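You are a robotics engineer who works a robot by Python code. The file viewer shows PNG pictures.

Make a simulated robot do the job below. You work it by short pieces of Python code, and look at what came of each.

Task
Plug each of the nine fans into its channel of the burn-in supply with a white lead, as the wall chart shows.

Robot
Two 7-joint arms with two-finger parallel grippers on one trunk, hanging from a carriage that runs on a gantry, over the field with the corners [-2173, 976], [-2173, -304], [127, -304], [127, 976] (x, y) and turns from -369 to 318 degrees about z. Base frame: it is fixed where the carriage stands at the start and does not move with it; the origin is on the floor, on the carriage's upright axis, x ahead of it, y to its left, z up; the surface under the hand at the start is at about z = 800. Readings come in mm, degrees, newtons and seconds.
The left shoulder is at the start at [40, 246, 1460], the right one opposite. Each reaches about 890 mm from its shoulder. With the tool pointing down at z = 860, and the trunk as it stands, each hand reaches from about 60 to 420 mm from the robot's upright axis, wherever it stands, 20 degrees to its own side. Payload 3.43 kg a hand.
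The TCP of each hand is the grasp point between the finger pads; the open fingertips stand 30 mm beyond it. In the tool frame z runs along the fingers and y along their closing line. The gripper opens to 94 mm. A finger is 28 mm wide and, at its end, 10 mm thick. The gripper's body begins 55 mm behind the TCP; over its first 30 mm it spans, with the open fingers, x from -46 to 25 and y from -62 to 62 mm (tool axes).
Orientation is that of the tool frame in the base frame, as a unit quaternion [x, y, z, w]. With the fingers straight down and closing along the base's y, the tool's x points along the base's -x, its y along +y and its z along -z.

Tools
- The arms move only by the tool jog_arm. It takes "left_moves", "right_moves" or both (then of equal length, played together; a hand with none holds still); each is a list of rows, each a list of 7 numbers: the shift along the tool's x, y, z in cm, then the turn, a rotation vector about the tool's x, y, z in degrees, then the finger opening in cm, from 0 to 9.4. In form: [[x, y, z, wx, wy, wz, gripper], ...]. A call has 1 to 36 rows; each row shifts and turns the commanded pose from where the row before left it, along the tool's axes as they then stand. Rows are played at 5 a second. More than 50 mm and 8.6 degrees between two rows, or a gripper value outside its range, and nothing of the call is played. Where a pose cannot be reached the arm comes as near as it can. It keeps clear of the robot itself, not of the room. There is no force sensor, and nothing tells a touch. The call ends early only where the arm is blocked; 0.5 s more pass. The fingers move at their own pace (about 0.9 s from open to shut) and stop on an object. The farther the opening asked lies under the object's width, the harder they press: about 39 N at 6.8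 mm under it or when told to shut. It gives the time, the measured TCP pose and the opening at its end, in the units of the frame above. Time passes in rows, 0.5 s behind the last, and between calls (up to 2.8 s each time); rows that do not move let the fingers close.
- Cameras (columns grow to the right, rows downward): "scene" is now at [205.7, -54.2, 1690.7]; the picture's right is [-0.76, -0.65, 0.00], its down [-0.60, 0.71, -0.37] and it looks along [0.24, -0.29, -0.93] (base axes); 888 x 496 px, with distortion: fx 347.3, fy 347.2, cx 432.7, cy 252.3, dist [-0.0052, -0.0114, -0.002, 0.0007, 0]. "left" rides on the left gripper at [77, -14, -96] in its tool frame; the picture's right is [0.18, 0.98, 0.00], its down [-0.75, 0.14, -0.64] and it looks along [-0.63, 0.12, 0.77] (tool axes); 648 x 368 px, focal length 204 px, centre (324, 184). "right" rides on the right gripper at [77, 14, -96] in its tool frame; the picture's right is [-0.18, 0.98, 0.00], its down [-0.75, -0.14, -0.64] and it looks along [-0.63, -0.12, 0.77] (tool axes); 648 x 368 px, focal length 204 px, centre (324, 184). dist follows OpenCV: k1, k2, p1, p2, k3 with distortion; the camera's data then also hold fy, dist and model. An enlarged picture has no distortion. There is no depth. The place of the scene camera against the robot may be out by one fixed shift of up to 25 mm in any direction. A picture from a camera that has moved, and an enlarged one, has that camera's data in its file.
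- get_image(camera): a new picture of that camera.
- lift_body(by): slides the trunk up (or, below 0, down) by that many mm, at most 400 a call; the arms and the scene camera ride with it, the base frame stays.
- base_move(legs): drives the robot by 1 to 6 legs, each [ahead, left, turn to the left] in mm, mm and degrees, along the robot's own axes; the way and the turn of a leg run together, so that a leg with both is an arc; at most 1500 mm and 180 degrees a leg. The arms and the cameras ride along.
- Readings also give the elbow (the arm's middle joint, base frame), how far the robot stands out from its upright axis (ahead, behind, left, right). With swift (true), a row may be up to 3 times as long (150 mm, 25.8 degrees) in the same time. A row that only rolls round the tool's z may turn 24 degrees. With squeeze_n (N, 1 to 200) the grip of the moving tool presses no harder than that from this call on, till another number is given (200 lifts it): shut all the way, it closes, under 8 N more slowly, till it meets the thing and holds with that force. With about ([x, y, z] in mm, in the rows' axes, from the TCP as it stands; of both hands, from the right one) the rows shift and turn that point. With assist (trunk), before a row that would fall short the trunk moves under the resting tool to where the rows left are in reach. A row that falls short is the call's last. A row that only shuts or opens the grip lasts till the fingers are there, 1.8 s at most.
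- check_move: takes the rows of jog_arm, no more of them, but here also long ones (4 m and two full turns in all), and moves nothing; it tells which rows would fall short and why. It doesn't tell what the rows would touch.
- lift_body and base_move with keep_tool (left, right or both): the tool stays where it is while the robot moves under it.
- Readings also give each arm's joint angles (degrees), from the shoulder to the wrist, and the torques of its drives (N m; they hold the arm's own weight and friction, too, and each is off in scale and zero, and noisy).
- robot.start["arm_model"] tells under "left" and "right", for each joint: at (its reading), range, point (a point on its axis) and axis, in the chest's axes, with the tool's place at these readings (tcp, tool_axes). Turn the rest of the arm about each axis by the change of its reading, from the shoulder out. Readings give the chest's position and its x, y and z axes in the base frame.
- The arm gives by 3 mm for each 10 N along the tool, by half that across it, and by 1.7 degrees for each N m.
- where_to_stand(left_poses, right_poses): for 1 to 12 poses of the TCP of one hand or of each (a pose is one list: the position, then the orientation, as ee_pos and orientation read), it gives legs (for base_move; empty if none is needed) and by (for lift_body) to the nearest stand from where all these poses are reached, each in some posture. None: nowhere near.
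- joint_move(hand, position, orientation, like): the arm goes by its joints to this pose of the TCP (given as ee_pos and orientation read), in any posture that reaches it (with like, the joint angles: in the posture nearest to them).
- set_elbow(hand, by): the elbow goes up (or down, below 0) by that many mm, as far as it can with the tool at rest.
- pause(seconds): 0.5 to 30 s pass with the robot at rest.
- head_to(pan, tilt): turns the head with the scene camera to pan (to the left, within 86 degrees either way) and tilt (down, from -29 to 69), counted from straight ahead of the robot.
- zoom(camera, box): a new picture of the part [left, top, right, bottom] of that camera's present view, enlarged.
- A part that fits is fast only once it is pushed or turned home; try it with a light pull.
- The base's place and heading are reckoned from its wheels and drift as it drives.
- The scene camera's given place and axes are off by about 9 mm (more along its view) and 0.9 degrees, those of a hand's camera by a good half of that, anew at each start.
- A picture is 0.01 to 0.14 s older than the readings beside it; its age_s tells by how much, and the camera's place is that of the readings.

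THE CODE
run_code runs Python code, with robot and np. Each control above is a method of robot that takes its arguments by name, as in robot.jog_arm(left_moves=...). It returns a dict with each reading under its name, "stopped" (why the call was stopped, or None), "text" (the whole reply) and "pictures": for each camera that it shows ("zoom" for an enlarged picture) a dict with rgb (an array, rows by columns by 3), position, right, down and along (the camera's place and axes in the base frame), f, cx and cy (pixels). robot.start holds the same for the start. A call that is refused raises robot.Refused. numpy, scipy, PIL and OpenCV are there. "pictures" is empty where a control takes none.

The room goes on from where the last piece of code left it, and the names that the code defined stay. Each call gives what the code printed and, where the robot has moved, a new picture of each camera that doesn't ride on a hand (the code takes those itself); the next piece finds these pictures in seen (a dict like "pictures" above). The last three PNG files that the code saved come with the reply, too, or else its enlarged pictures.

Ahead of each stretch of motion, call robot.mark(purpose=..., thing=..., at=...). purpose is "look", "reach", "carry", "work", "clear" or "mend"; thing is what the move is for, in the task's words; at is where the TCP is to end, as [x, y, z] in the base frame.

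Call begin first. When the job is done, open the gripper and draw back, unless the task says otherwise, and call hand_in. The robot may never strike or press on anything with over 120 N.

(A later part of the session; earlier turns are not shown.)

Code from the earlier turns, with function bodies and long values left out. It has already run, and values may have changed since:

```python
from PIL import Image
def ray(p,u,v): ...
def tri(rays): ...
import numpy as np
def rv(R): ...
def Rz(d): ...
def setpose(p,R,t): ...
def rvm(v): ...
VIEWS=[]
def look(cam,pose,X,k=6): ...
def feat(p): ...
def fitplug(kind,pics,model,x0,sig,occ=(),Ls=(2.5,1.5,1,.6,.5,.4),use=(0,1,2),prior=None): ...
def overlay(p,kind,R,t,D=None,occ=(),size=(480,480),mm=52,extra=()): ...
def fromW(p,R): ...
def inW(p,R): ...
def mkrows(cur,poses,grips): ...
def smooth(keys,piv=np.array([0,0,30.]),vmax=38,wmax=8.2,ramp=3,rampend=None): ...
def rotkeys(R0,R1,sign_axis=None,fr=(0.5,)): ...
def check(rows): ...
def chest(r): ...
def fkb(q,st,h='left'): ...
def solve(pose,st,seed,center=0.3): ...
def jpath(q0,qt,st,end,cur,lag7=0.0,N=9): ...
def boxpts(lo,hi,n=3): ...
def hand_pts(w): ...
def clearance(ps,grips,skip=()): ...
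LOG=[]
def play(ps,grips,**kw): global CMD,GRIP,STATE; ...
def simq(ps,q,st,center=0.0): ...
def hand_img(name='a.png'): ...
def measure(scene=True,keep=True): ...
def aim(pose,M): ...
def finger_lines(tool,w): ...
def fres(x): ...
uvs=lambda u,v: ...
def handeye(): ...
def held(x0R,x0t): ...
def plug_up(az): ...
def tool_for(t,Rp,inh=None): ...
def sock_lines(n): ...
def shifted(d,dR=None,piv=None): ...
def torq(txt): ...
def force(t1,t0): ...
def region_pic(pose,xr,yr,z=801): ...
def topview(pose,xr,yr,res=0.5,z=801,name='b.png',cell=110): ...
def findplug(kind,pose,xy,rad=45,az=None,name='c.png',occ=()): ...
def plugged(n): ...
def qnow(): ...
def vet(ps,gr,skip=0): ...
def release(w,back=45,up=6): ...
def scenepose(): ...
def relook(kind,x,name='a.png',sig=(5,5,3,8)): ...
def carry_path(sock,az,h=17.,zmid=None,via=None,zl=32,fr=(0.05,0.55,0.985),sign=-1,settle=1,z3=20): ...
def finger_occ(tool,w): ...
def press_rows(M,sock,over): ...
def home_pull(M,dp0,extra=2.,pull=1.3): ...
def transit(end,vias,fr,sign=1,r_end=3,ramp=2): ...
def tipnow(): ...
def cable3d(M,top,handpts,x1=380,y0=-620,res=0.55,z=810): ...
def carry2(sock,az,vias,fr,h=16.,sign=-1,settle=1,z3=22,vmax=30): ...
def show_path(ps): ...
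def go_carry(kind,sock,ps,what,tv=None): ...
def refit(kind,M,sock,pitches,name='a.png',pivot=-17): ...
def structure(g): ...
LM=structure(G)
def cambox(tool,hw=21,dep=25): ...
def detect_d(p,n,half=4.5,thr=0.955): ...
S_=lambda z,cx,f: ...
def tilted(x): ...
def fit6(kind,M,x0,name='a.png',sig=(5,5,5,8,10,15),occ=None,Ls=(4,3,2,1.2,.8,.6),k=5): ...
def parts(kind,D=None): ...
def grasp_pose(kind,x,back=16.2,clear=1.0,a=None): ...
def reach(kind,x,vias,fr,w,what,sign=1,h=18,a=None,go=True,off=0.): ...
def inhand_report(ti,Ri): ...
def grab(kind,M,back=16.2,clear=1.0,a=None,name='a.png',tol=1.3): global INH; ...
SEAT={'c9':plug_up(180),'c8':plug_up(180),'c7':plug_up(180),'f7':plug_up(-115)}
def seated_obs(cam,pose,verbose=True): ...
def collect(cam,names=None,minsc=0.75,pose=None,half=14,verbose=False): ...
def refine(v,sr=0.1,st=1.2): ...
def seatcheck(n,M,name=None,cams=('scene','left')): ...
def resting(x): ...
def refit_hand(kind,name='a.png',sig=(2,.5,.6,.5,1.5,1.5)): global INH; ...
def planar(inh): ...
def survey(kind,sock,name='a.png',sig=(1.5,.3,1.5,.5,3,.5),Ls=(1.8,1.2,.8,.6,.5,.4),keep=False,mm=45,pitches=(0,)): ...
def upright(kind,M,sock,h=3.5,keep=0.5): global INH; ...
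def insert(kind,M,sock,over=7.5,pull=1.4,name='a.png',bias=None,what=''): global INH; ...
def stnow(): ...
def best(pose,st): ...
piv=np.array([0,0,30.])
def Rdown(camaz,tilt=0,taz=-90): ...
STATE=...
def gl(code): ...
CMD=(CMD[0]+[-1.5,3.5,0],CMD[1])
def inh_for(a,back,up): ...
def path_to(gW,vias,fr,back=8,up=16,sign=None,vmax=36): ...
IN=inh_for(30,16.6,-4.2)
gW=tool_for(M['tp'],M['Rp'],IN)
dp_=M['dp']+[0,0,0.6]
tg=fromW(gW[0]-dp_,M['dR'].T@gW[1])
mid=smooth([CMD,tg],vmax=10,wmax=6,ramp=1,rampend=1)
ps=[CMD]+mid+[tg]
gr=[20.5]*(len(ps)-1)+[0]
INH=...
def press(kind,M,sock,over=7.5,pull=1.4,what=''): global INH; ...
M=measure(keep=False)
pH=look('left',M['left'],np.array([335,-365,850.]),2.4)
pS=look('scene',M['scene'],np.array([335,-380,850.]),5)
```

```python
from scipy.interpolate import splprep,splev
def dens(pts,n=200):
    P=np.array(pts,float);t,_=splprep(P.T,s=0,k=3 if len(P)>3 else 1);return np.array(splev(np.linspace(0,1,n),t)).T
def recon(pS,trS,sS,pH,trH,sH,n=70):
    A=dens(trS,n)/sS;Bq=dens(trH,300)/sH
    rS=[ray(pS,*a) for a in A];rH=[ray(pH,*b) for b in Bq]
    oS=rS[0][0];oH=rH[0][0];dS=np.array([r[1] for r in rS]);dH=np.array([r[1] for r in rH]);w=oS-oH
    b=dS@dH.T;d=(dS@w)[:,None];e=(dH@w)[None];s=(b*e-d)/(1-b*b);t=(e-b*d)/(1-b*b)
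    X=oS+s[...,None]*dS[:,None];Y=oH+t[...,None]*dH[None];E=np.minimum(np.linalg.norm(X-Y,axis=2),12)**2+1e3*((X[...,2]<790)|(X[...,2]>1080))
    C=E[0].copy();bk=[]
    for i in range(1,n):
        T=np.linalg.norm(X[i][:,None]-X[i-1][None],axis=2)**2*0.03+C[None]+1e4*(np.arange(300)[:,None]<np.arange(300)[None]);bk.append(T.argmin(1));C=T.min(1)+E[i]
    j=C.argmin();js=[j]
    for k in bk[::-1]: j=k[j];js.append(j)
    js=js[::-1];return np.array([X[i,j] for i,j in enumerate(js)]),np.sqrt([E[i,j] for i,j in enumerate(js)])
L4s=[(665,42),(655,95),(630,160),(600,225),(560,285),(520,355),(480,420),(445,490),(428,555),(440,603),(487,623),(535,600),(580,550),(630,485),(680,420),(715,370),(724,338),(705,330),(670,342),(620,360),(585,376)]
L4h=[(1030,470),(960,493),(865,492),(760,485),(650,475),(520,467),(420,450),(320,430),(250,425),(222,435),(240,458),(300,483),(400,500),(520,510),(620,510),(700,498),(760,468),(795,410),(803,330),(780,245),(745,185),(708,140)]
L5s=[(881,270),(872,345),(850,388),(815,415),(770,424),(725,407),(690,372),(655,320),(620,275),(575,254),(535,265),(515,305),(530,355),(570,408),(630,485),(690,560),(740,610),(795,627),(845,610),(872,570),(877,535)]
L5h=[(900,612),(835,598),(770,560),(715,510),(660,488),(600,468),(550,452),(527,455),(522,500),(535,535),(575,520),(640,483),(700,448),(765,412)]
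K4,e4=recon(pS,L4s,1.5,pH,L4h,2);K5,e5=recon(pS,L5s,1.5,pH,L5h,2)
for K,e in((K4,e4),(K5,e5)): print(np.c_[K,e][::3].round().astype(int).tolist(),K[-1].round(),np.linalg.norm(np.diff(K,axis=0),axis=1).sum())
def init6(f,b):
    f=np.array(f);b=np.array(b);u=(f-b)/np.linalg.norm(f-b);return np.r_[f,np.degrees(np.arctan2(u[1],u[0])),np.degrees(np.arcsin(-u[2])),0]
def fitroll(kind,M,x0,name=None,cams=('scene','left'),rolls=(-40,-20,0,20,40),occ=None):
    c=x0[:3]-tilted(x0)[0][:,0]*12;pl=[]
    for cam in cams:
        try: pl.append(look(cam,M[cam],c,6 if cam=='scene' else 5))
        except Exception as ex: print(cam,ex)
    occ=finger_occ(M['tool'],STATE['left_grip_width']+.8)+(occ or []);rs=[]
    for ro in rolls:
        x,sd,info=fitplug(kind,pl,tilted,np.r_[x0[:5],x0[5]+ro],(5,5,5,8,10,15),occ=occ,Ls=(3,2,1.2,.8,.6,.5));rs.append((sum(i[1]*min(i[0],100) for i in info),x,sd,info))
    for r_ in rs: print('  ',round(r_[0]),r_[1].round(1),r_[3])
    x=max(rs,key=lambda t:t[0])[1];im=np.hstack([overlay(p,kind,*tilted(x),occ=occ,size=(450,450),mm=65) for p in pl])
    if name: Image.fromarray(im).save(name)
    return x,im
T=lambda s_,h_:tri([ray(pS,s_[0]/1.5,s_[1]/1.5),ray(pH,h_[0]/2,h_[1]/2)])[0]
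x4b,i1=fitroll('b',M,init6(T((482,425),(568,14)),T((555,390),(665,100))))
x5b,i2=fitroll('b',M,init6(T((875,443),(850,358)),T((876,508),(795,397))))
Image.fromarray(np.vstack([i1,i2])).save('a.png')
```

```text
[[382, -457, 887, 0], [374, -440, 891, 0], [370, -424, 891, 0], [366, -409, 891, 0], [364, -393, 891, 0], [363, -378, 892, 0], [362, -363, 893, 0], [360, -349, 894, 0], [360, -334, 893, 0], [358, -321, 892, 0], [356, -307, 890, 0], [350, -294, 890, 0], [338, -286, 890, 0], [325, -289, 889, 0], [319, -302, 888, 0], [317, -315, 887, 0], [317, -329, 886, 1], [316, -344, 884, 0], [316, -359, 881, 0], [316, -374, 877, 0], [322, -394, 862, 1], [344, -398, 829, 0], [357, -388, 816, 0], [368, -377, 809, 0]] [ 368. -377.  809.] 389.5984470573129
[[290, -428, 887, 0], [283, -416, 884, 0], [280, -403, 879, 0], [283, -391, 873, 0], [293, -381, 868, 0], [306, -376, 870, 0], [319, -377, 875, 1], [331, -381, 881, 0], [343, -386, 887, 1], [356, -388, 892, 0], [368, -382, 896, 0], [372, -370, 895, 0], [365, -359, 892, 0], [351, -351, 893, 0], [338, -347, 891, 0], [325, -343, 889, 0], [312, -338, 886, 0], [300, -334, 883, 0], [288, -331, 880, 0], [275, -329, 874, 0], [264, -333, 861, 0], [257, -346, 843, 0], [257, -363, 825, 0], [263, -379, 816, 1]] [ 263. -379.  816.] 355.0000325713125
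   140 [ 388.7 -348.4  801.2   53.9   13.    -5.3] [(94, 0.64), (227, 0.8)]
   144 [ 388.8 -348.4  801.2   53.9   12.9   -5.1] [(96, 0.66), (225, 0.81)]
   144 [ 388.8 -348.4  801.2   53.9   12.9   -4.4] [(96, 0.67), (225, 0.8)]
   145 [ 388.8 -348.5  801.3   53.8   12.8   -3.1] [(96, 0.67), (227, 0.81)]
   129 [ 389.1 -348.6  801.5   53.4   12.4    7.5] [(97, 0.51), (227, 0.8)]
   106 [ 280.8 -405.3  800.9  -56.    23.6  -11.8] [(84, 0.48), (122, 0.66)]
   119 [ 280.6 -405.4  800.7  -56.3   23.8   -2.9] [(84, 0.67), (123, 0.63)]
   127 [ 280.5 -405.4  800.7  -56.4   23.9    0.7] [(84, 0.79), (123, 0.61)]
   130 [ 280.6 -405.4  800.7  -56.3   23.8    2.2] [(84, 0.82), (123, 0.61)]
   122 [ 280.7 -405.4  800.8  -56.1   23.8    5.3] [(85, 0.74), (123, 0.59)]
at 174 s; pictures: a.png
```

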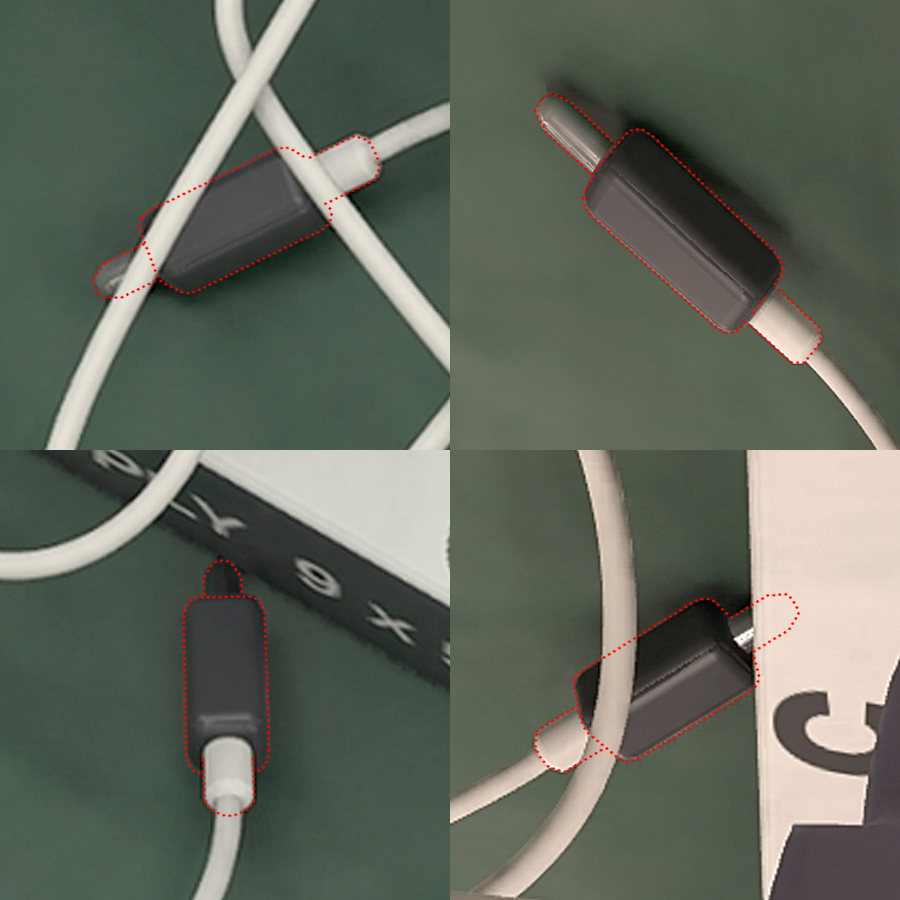

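```python
pose145=refine(VIEWS[-1]);print(VIEWS[-1]['cam'],pose145[1])
pH145=setpose(robot.get_image(camera='left')['pictures']['left'],*pose145)
pS2=look('scene',M['scene'],np.array([215,-510,900.]),4);Image.fromarray(pS2['rgb']).resize((1332,int(pS2['rgb'].shape[0]*1.5)),Image.LANCZOS).save('c.png')
```

```text
left [ 455.38 -341.79 1043.53]
at 174 s; pictures: c.png
```

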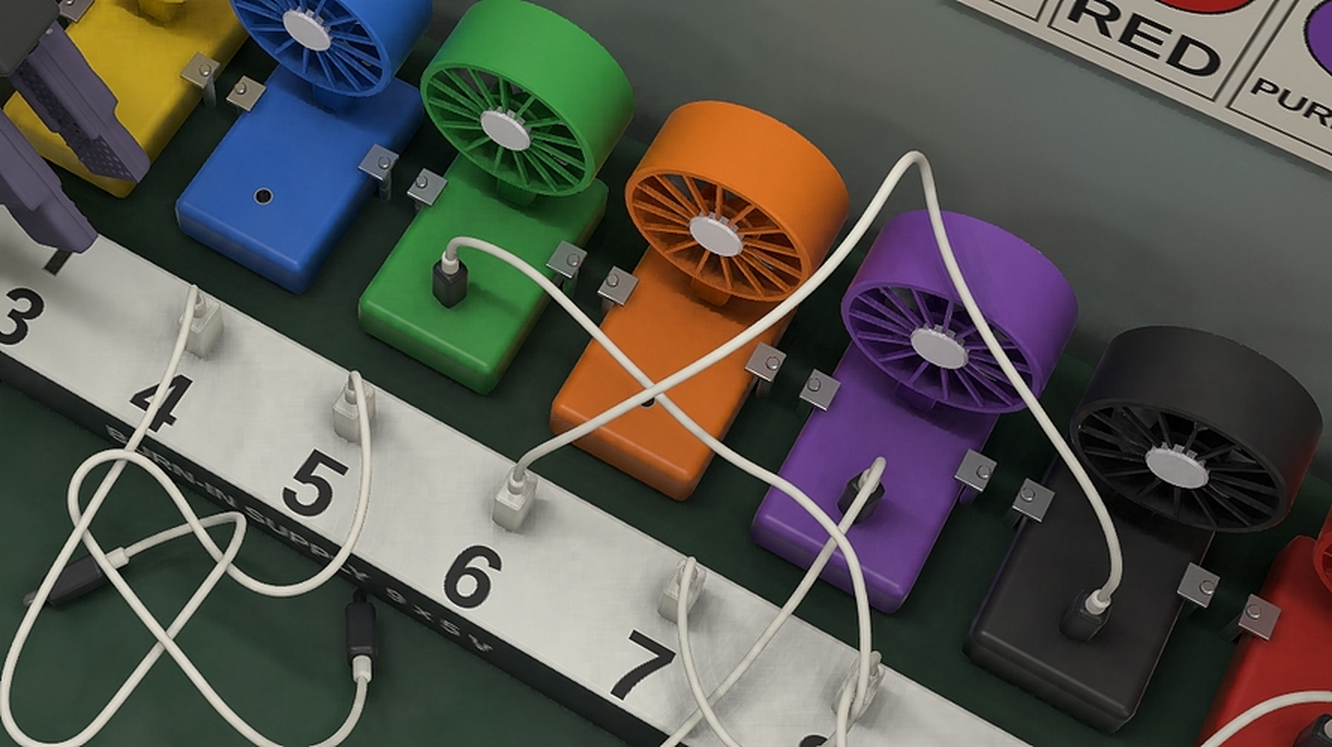

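```python
L7s=[(455,243),(490,250),(540,280),(600,335),(657,393),(715,443),(770,478),(815,510)]
L7h=[(888,185),(900,210),(898,250),(885,285),(862,318),(835,348),(802,382),(795,400)]
L6s=[(520,470),(545,447),(600,420),(657,390),(740,340),(815,280),(870,212),(900,168),(915,157)]
L6h=[(760,310),(778,345),(802,382),(830,412),(865,437),(900,457),(940,470),(960,462)]
K7,e7=recon(pS2,L7s,1.5,pH145,L7h,2,n=30);K6,e6=recon(pS2,L6s,1.5,pH145,L6h,2,n=30)
for K,e in((K7,e7),(K6,e6)): print(np.c_[K,e][::2].round().astype(int).tolist())
```

```text
[[306, -518, 896, 0], [295, -522, 897, 0], [282, -521, 900, 0], [270, -518, 903, 0], [258, -514, 905, 0], [247, -510, 906, 0], [236, -506, 907, 0], [225, -503, 906, 0], [214, -499, 905, 0], [204, -496, 905, 0], [193, -494, 904, 0], [183, -492, 905, 0], [172, -489, 909, 0], [161, -490, 906, 3], [151, -491, 900, 7]]
[[243, -458, 880, 1], [236, -462, 902, 0], [228, -468, 916, 0], [220, -474, 925, 0], [212, -481, 934, 0], [206, -489, 941, 0], [199, -497, 948, 0], [193, -505, 953, 0], [188, -514, 959, 0], [183, -522, 965, 0], [179, -531, 972, 0], [176, -540, 979, 0], [174, -549, 985, 0], [173, -559, 990, 0], [172, -572, 990, 0]]
at 174 s; pictures: none, as the robot has not moved
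```

```python
x5b=np.array([280.6,-405.4,800.7,-56.3,23.8,2.]);Rp,tp,_=tilted(x5b)
IN5=inh_for(28,21.4,-9.3);gW=tool_for(tp,Rp,IN5);gW=(gW[0]+np.array([0.83,0.55,0])*1.2,gW[1])
print(clearance([fromW(*gW)],[18]))
ps=path_to(gW,[[370,-420,940],lambda B:B+[-6,12,42]],(0.3,0.88),back=40,up=0);print([(p+R@piv).round().astype(int).tolist() for p,R in ps])
p2=ps+smooth([ps[-1],fromW(*gW)],vmax=18,ramp=1,rampend=2);vet(p2,18);print(simq(p2,np.array(STATE['left_joint angles']),stnow(),0.1).round()[::3])
for az in(-105,-115,-125):
    e=fromW(*tool_for(LM['f6'],plug_up(az),IN5));print(az,clearance([e],[13]))
```

```text
{'finger': (0.4, 'supply', 0), 'body': (48.4, 'supply', 0), 'cam': (83.1, 'plug_c6', 0)}
[[419, -451, 919], [403, -441, 930], [386, -430, 938], [369, -419, 940], [350, -409, 938], [328, -397, 933], [305, -386, 925], [283, -375, 915], [266, -367, 904], [257, -362, 892], [256, -363, 873], [259, -370, 853], [261, -374, 843], [261, -374, 843]]
17 rows; every row is in reach {'finger': (0.4, 'supply', 16), 'body': (48.4, 'supply', 16), 'cam': (83.1, 'plug_c6', 16)}
[[  81.   60. -108.   87.  -51.   21.   26.    0.]
 [  78.   59.  -98.  107.  -63.   -6.   27.    0.]
 [  82.   43. -108.  117.  -72.  -28.   40.    0.]
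 [  87.   12. -129.  114.  -77.  -36.   61.    0.]
 [  78.    2. -135.  102.  -82.  -45.   59.    0.]
 [  72.   10. -128.   96.  -80.  -52.   46.    0.]]
-105 {'finger': (8.7, 'base6', 0), 'body': (19.4, 'plug_c7', 0), 'cam': (32.6, 'plug_c6', 0)}
-115 {'finger': (8.7, 'base6', 0), 'body': (12.7, 'head5', 0), 'cam': (33.0, 'plug_c6', 0)}
-125 {'finger': (8.7, 'base6', 0), 'body': (3.7, 'head5', 0), 'cam': (21.5, 'plug_c5', 0)}
at 174 s; pictures: scene
```

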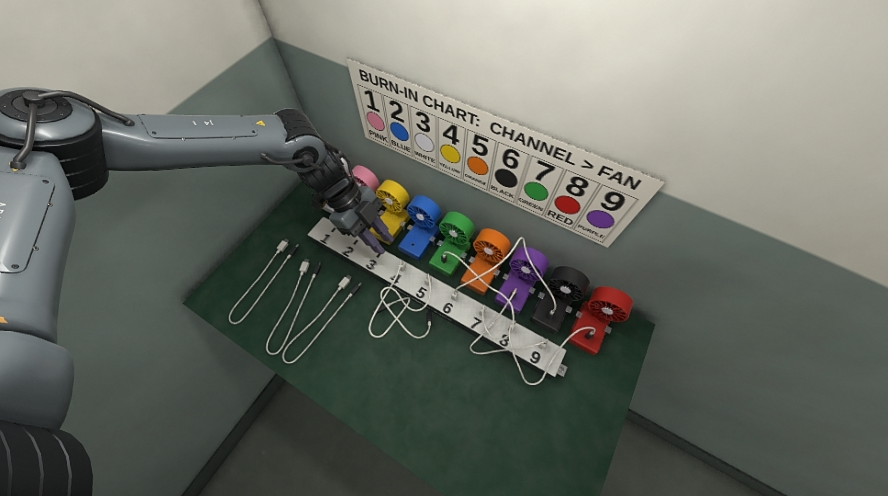

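```python
ps=path_to(gW,[[365,-420,940],lambda B:B+[-16,12,42]],(0.3,0.88),back=36,up=0)
if vet(ps,18):
    robot.mark(purpose='reach',thing='the barrel plug of the lead in channel 5',at=fromW(*gW)[0].tolist());play(ps,18)
    M=measure(keep=False);x6=fit6('b',M,x5b,sig=(2,2,1,4,5,6),Ls=(3,2,1.2,.8,.6));hand_img('b.png');print(x6-x5b)
```

```text
14 rows; every row is in reach {'finger': (21.2, 'supply', 12), 'body': (74.3, 'head3', 0), 'cam': (108.9, 'head2', 0)}
t 177.1 stopped None err [-1.77 -0.13  0.34] [-0.13 -0.01 -0.03] grip 18.0 q [81.2, -1.5, -140.0, 102.1, -77.8, -41.3, 60.4] elbow [313.7, -340.4, 1280.7] chest z 1358.2
landmarks (13, 0.45) (8, 0.21) tool - commanded [-2.74 -1.55 -0.93] [-0.1  -0.01 -0.07]
fit6 [ 280.72 -405.68  800.52  -56.39   22.96    1.21] [0.17 0.32 0.89 0.31 1.07 1.89] [(78, 0.0), (150, 0.61)]
[ 0.12 -0.28 -0.18 -0.09 -0.84 -0.79]
at 177 s; pictures: scene, a.png, b.png
```

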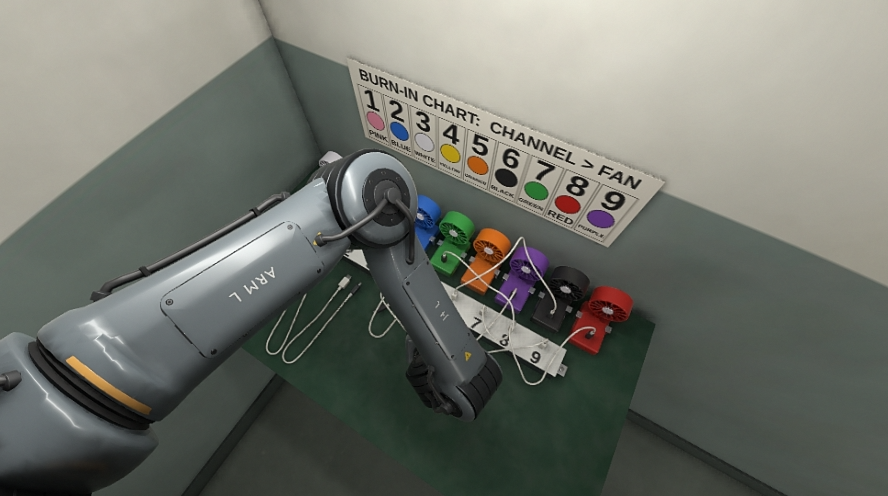

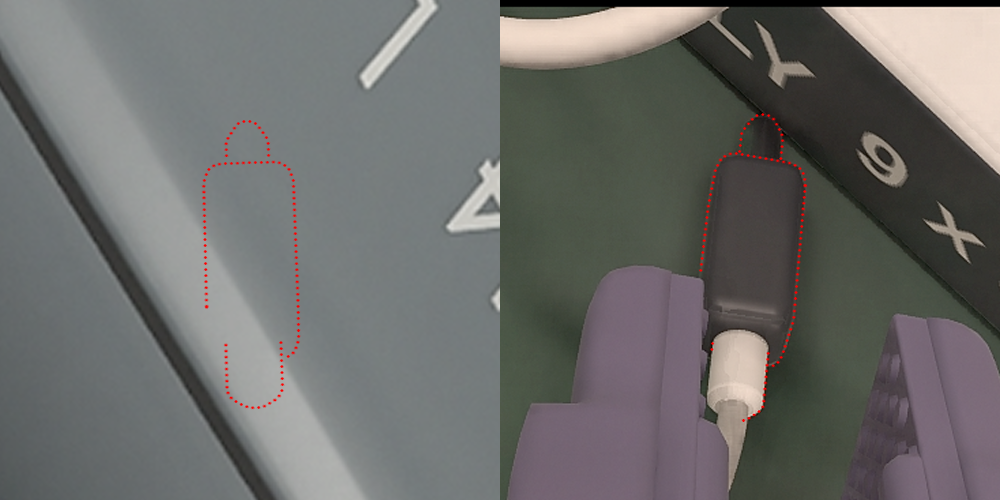

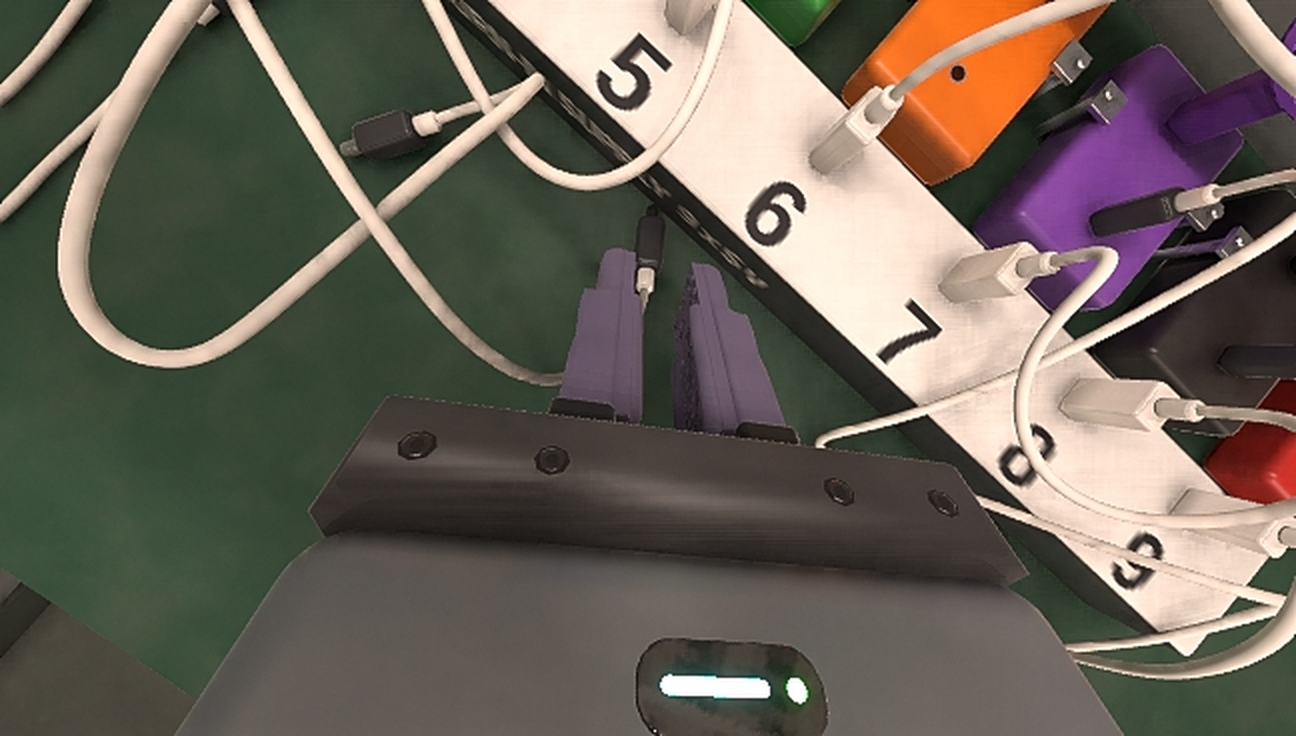

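```python
xm=(x5b+x6)/2;xm[4]=22.8;Rp,tp,_=tilted(xm);gW=tool_for(tp,Rp,IN5);gW=(gW[0]+np.array([0.83,0.55,0])*1.0,gW[1]);tg=aim(gW,M)
ps=[(tg[0]-tg[1][:,2]*b_,tg[1]) for b_ in(22,7,0)]
play(ps,18)
M=measure(keep=False)
def fithand(kind,M,x0,sig=(2,2,1,4,6,6),name='a.png',k=5,Ls=(3,2,1.2,.8,.6,.5),roll=0):
    occ=finger_occ(M['tool'],STATE['left_grip_width']+.8);p1=look('left',M['left'],x0[:3]-tilted(x0)[0][:,0]*12,k)
    x,sd,info=fitplug(kind,[p1],tilted,x0,sig,occ=occ,Ls=Ls);print('fit',x,sd,info,'moved',x-x0)
    Image.fromarray(overlay(p1,kind,*tilted(x),occ=occ,size=(600,600),mm=70,extra=finger_lines(M['tool'],STATE['left_grip_width']+.8))).save(name)
    Rp,tp,_=tilted(x);p,R=M['tool'];inh=(R.T@(tp-p),R.T@Rp@rvm([roll,0,0]));inhand_report(*inh);return x,inh
x7,inh=fithand('b',M,xm);hand_img('b.png')
```

```text
t 178.2 stopped None err [-2.36  0.52  0.13] [-0.01 -0.19  0.28] grip 17.9 q [77.8, 0.7, -141.6, 95.7, -72.5, -44.1, 53.5] elbow [331.3, -336.3, 1264.6] chest z 1359.2
landmarks (12, 0.4) (8, 0.26) tool - commanded [-2.3  -1.54 -0.96] [ 0.05 -0.23  0.27]
fit [ 280.51 -405.5   800.68  -57.33   21.7     2.73] [0.11 0.27 0.79 0.28 1.19 1.72] [(167, 0.66)] moved [-0.15  0.04  0.07 -0.98 -1.1   1.13]
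finger corner in plug axes (along, across, up) [-21.25   1.11  -8.92] pitch 29.1
at 178 s; pictures: scene, a.png, b.png
```

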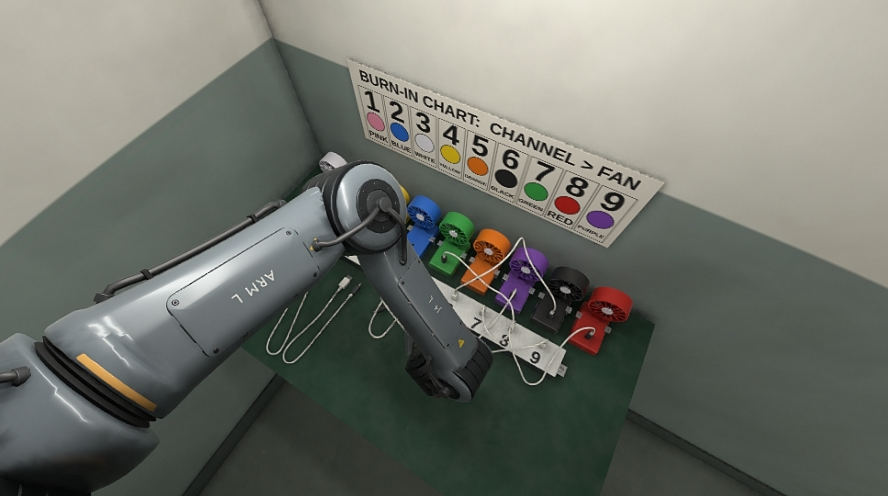

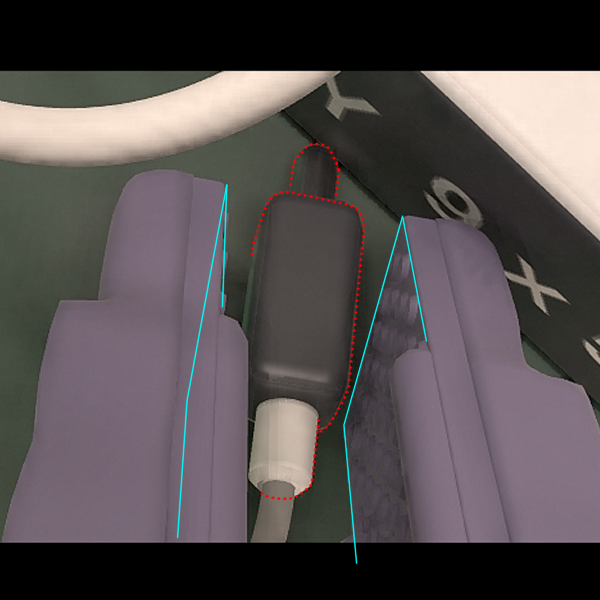

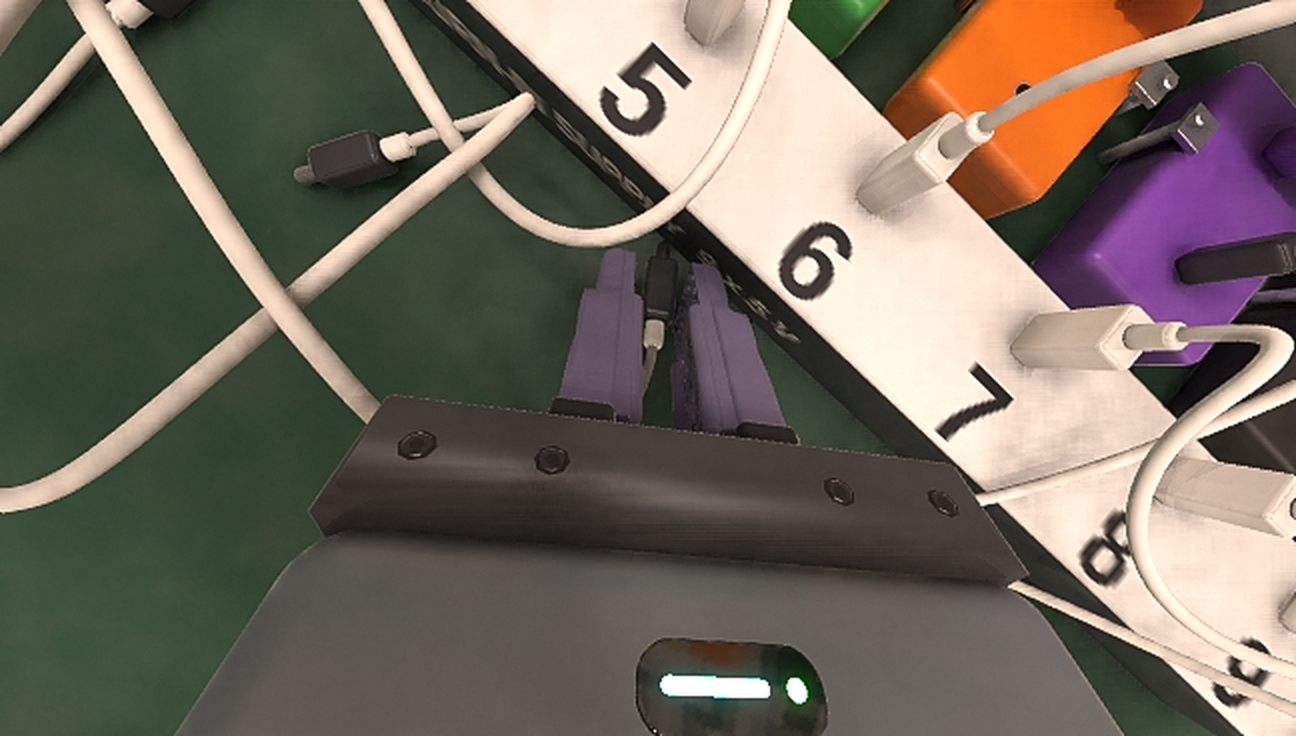

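```python
play([CMD],[0]);INH=planar(inh);refit_hand('b');INH=planar(INH)
ps=carry2('f6',-113,[[257,-386,836],[243,-392,900],[252,-455,946],[238,-522,944]],(0.04,0.3,0.68,0.95),h=16,sign=-1,z3=50,vmax=26)
show_path(ps);vet(ps,0,skip=2);print(simq(ps,np.array(STATE['left_joint angles']),stnow(),0.1).round()[::3])
print(np.degrees(rv(CMD[1].T@ps[-1][1])))
```

```text
t 178.9 stopped None err [-2.36  0.32  0.13] [ 0.05 -0.22  0.41] grip 10.9 q [77.8, 0.7, -141.6, 95.7, -72.5, -44.1, 53.6] elbow [329.6, -343.1, 1267.0] chest z 1359.1
landmarks (12, 0.38) None tool - commanded [-2.29 -1.72 -0.97] [ 0.07 -0.22  0.27]
in hand [ 0.38 -0.37  0.11  0.05  0.2  -0.8 ] [(90, 0.59)] [ 4.88  0.37 44.48]
finger corner in plug axes (along, across, up) [-21.57   0.06  -9.08] pitch 28.9
[[277, -397, 812], [261, -388, 828], [254, -386, 845], [249, -387, 861], [246, -388, 877], [244, -390, 891], [243, -393, 902], [244, -398, 912], [246, -406, 922], [248, -417, 931], [250, -429, 938], [251, -441, 944], [252, -453, 946], [251, -468, 946], [248, -485, 946], [245, -503, 945], [241, -517, 945], [235, -525, 938], [230, -529, 914], [227, -531, 889], [226, -531, 864], [226, -531, 848], [226, -531, 840], [226, -531, 840]]
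24 rows; every row is in reach {'finger': (22.2, 'head6', 19), 'body': (23.9, 'head5', 20), 'cam': (45.0, 'plug_c6', 20)}
[[  73.    6. -132.   96.  -80.  -50.   52.    0.]
 [  84.    3. -132.  105.  -80.  -37.   73.    0.]
 [  91.   10. -127.  112.  -75.  -31.   88.    0.]
 [  92.   23. -119.  114.  -71.  -29.   96.    0.]
 [  87.   35. -108.  112.  -67.  -28.  101.    0.]
 [  78.   40.  -96.  105.  -61.  -29.  106.    0.]
 [  65.   40.  -85.   99.  -53.  -34.  107.    0.]
 [  52.   37.  -79.   91.  -43.  -37.   95.    0.]]
[  10.52  -39.85 -128.49]
at 179 s; pictures: scene, a.png
```

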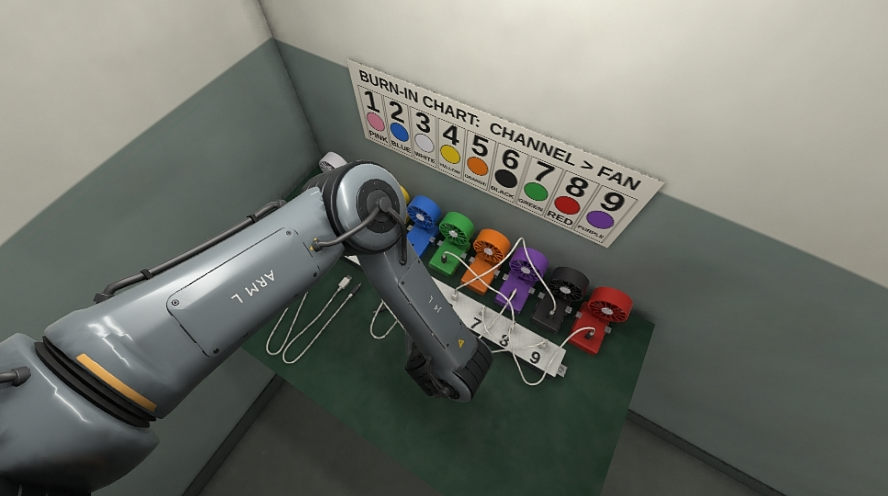

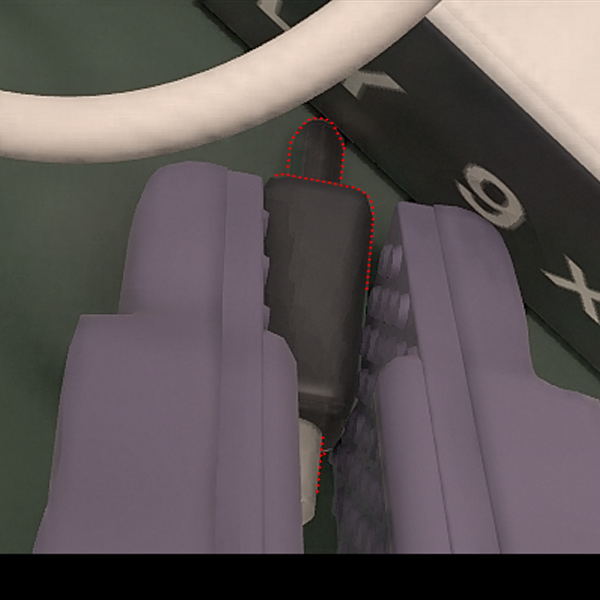

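```python
robot.mark(purpose='carry',thing='the barrel plug of channel 5 to the orange fan',at=ps[-1][0].tolist())
T0_=torq(LOG[-1][1]);play(ps[:15],0);rest=ps[15:]
M=measure(keep=False);hand_img('b.png')
p_=look('scene',M['scene'],np.array([320,-430,890.]),4);Image.fromarray(p_['rgb']).resize((1332,747),Image.LANCZOS).save('c.png')
```

```text
t 182.4 stopped None err [-2.19 -0.38  1.75] [-0.21 -0.12  0.04] grip 10.9 q [92.0, 36.0, -114.3, 108.9, -55.6, -24.5, 109.4] elbow [520.9, -300.9, 1352.5] chest z 1354.8
landmarks (8, 0.29) (32, 0.42) tool - commanded [-2.06 -1.28 -0.1 ] [-0.18 -0.04  0.01]
at 182 s; pictures: scene, b.png, c.png
```

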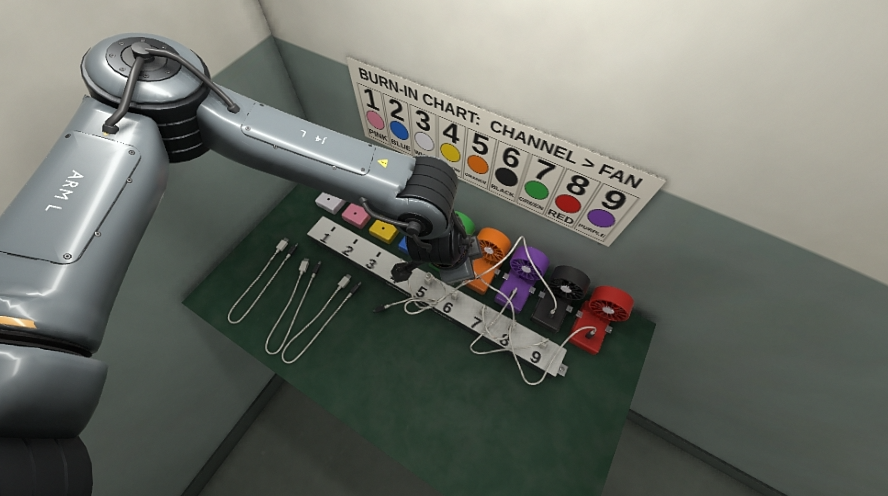

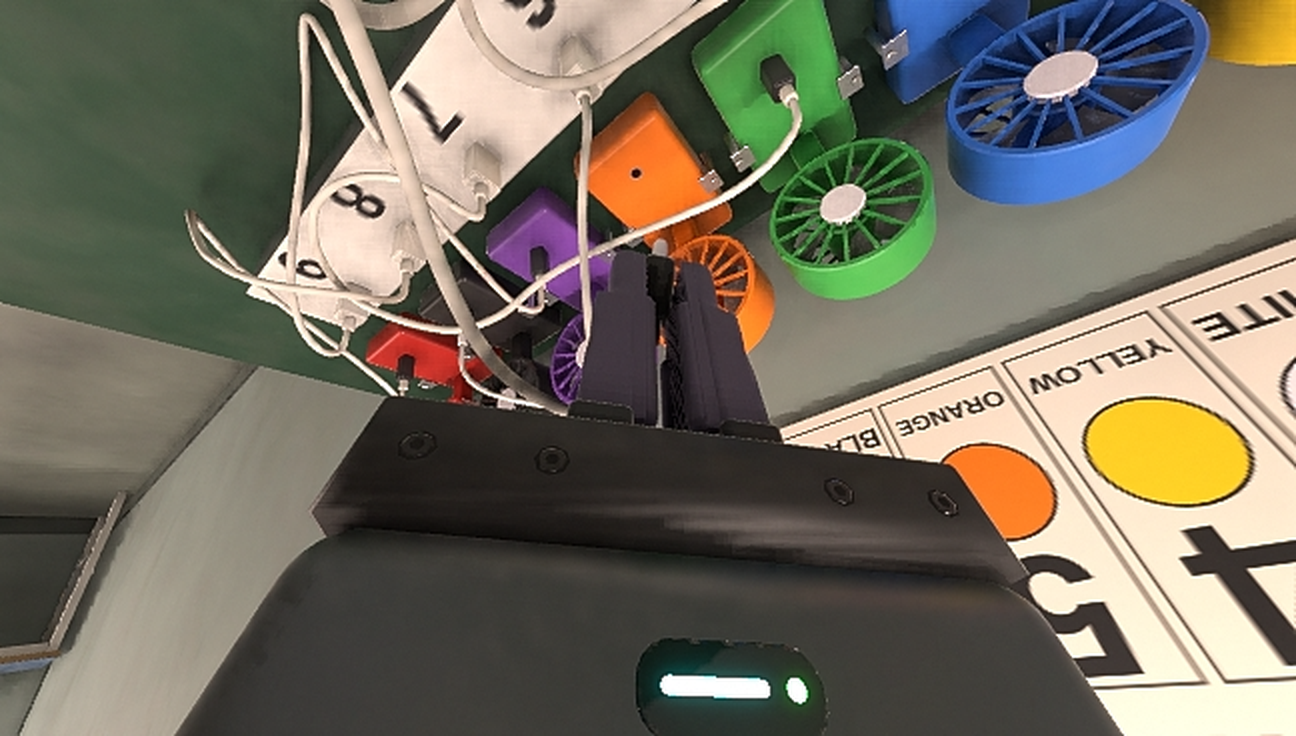

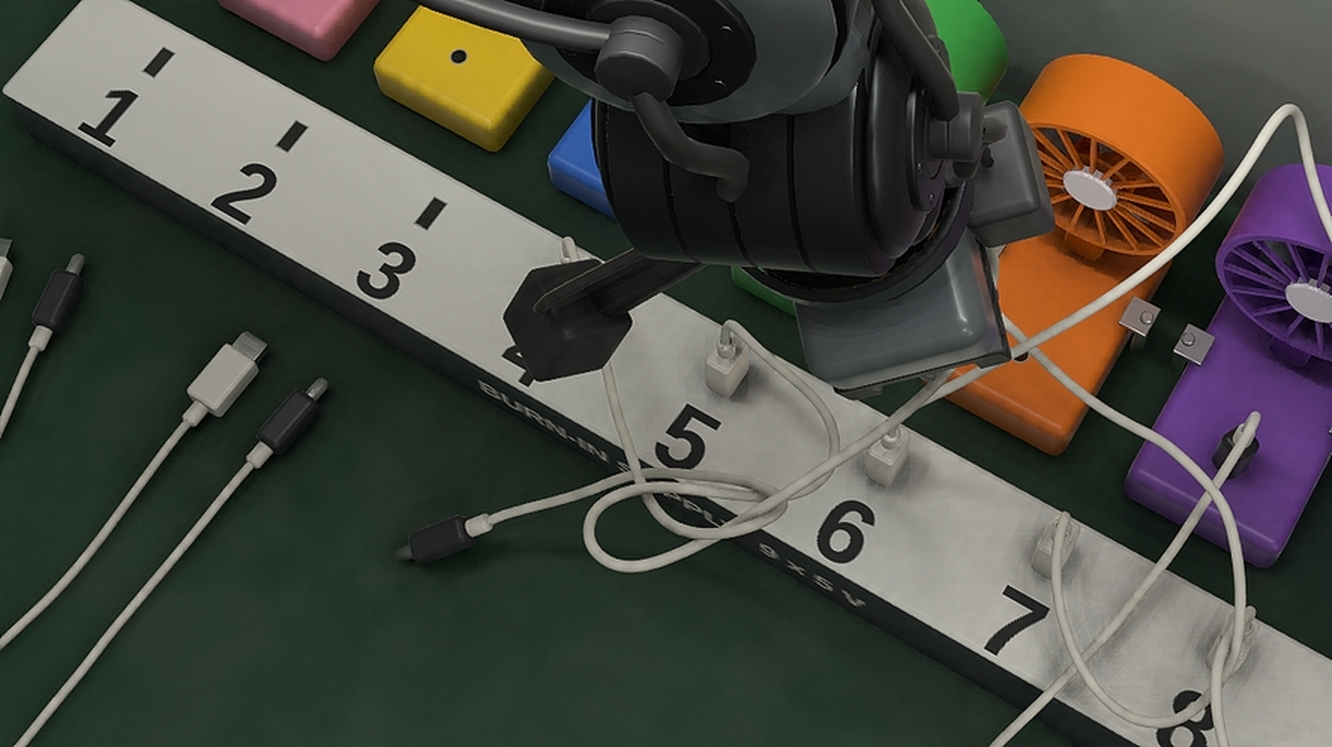

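```python
M=go_carry('b','f6',rest,'the barrel plug of channel 5 to the orange fan')
```

```text
t 184.6 stopped None err [-1.31  0.29  0.67] [0.08 0.29 0.01] grip 10.9 q [75.3, 33.7, -114.0, 91.7, -31.0, -27.4, 114.5] elbow [508.6, -299.5, 1266.5] chest z 1355.9
seated c8 [-0.22  1.47 -0.89] [(311, 0.24)]
seated c7 [-0.25  0.96 -1.67] [(227, 0.32)]
seated f7 [0.03 1.16 0.8 ] [(165, 0.61)]
seated f5 [0.19 0.98 0.67] [(191, 0.43)]
seated c6 [-0.45  0.53 -1.22] [(159, 0.55)]
landmarks (1, 0.18) (28, 0.44) tool - commanded [-2.7  -1.21 -1.48] [-0.23  0.2   0.24]
fit [ 0.27  0.12 -0.13  0.   -0.08 -0.04] [0.61 0.17 0.84 0.5  0.92 0.29] [(89, 0.36)]
tip - socket [-2.95 -1.5   4.79] face - socket [-2.93 -1.47 14.34] axis [ -0.13  -0.17 -57.3 ] width dir [-52.84  22.17   0.05]
at 191 s; pictures: scene, a.png, b.png, c.png
```

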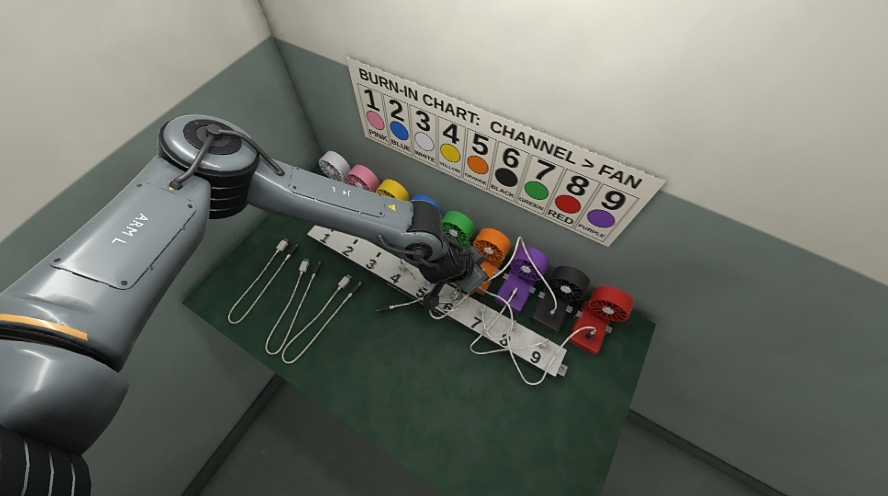

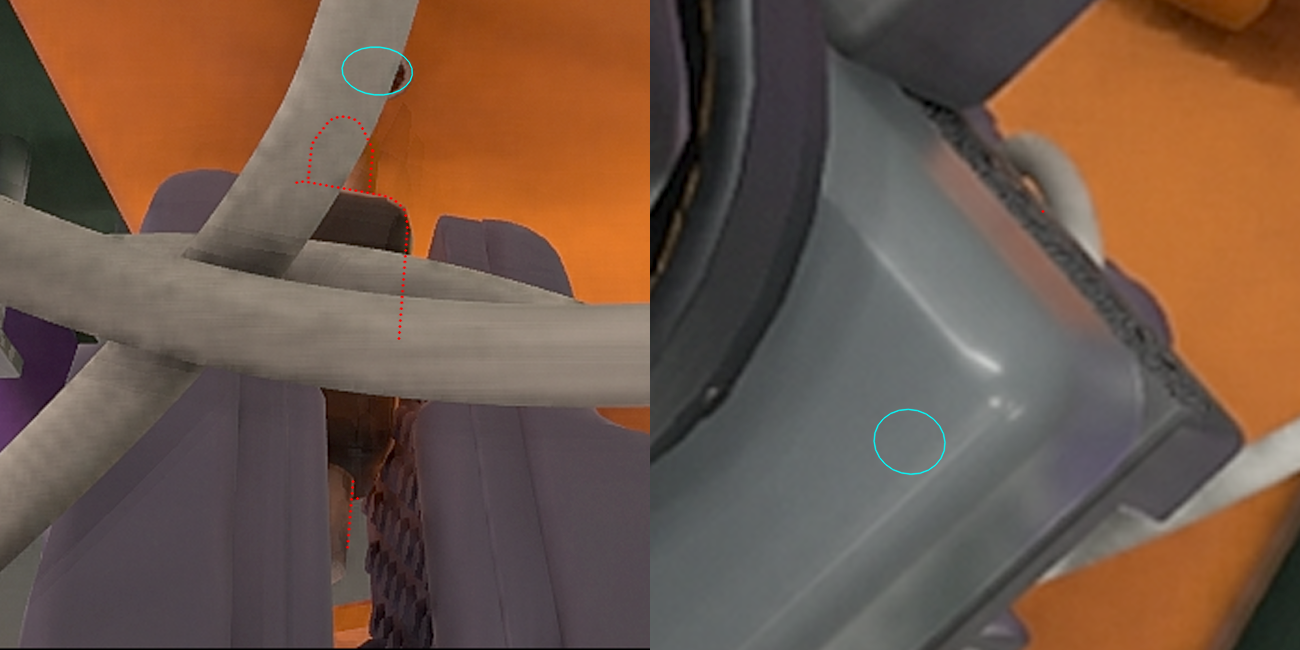

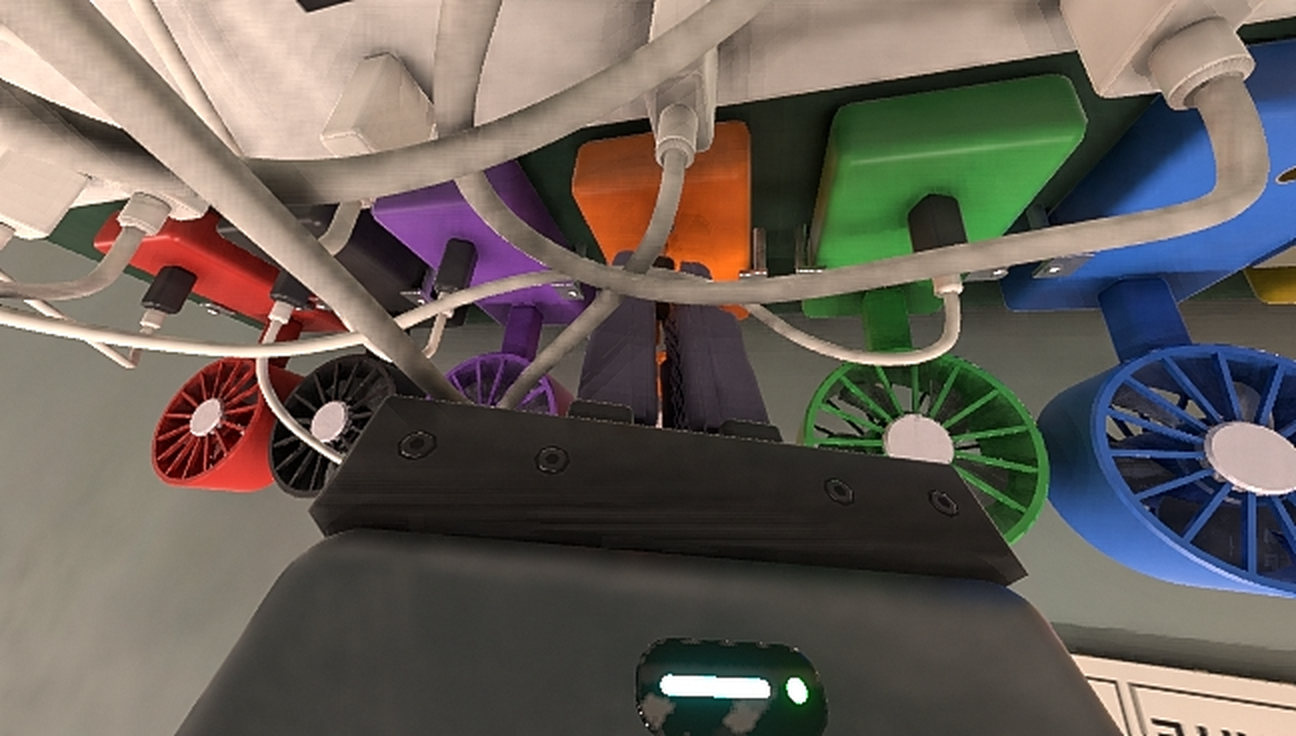

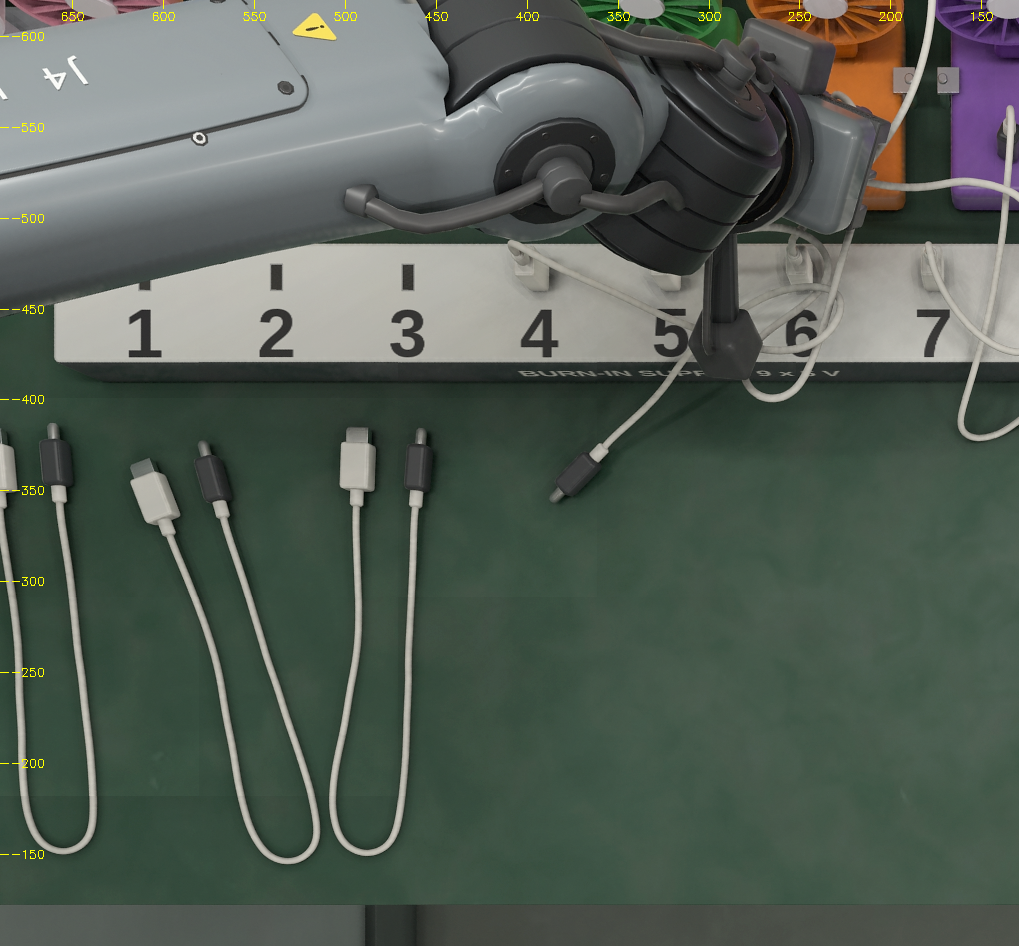

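```python
INH=M['inh'];piv_=INH[0]+INH[1][:,0]*9.55;d=np.array([2.5,2.0,-1.8])
ps=[shifted(d*f_,Rz(-3*f_),piv_) for f_ in(0.6,1,1)]
if vet(ps,13):
    play(ps,0);M=survey('b','f6',sig=(1.5,.3,1.5,.5,2,.5));hand_img('b.png')
```

```text
3 rows; every row is in reach {'finger': (22.7, 'plug_c6', 2), 'body': (21.9, 'head5', 1), 'cam': (42.5, 'plug_c5', 2)}
t 195.1 stopped None err [-1.53  0.57  0.87] [-0.12  0.11  0.15] grip 10.9 q [75.6, 34.7, -114.7, 91.9, -29.6, -25.6, 111.1] elbow [514.4, -294.8, 1275.3] chest z 1355.9
landmarks (4, 0.12) (26, 0.45) tool - commanded [-1.17 -0.47 -0.07] [-0.02  0.1   0.2 ]
fit [ 0.02 -0.22 -0.06 -0.05  0.39 -0.44] [0.6  0.15 0.84 0.49 0.96 0.25] [(87, 0.59)]
tip - socket [1.39 1.12 4.33] face - socket [ 1.36  1.2  13.88] axis [  0.2  -0.5 -57.3] width dir [-51.61  24.9   -0.4 ]
at 195 s; pictures: scene, a.png, b.png
```

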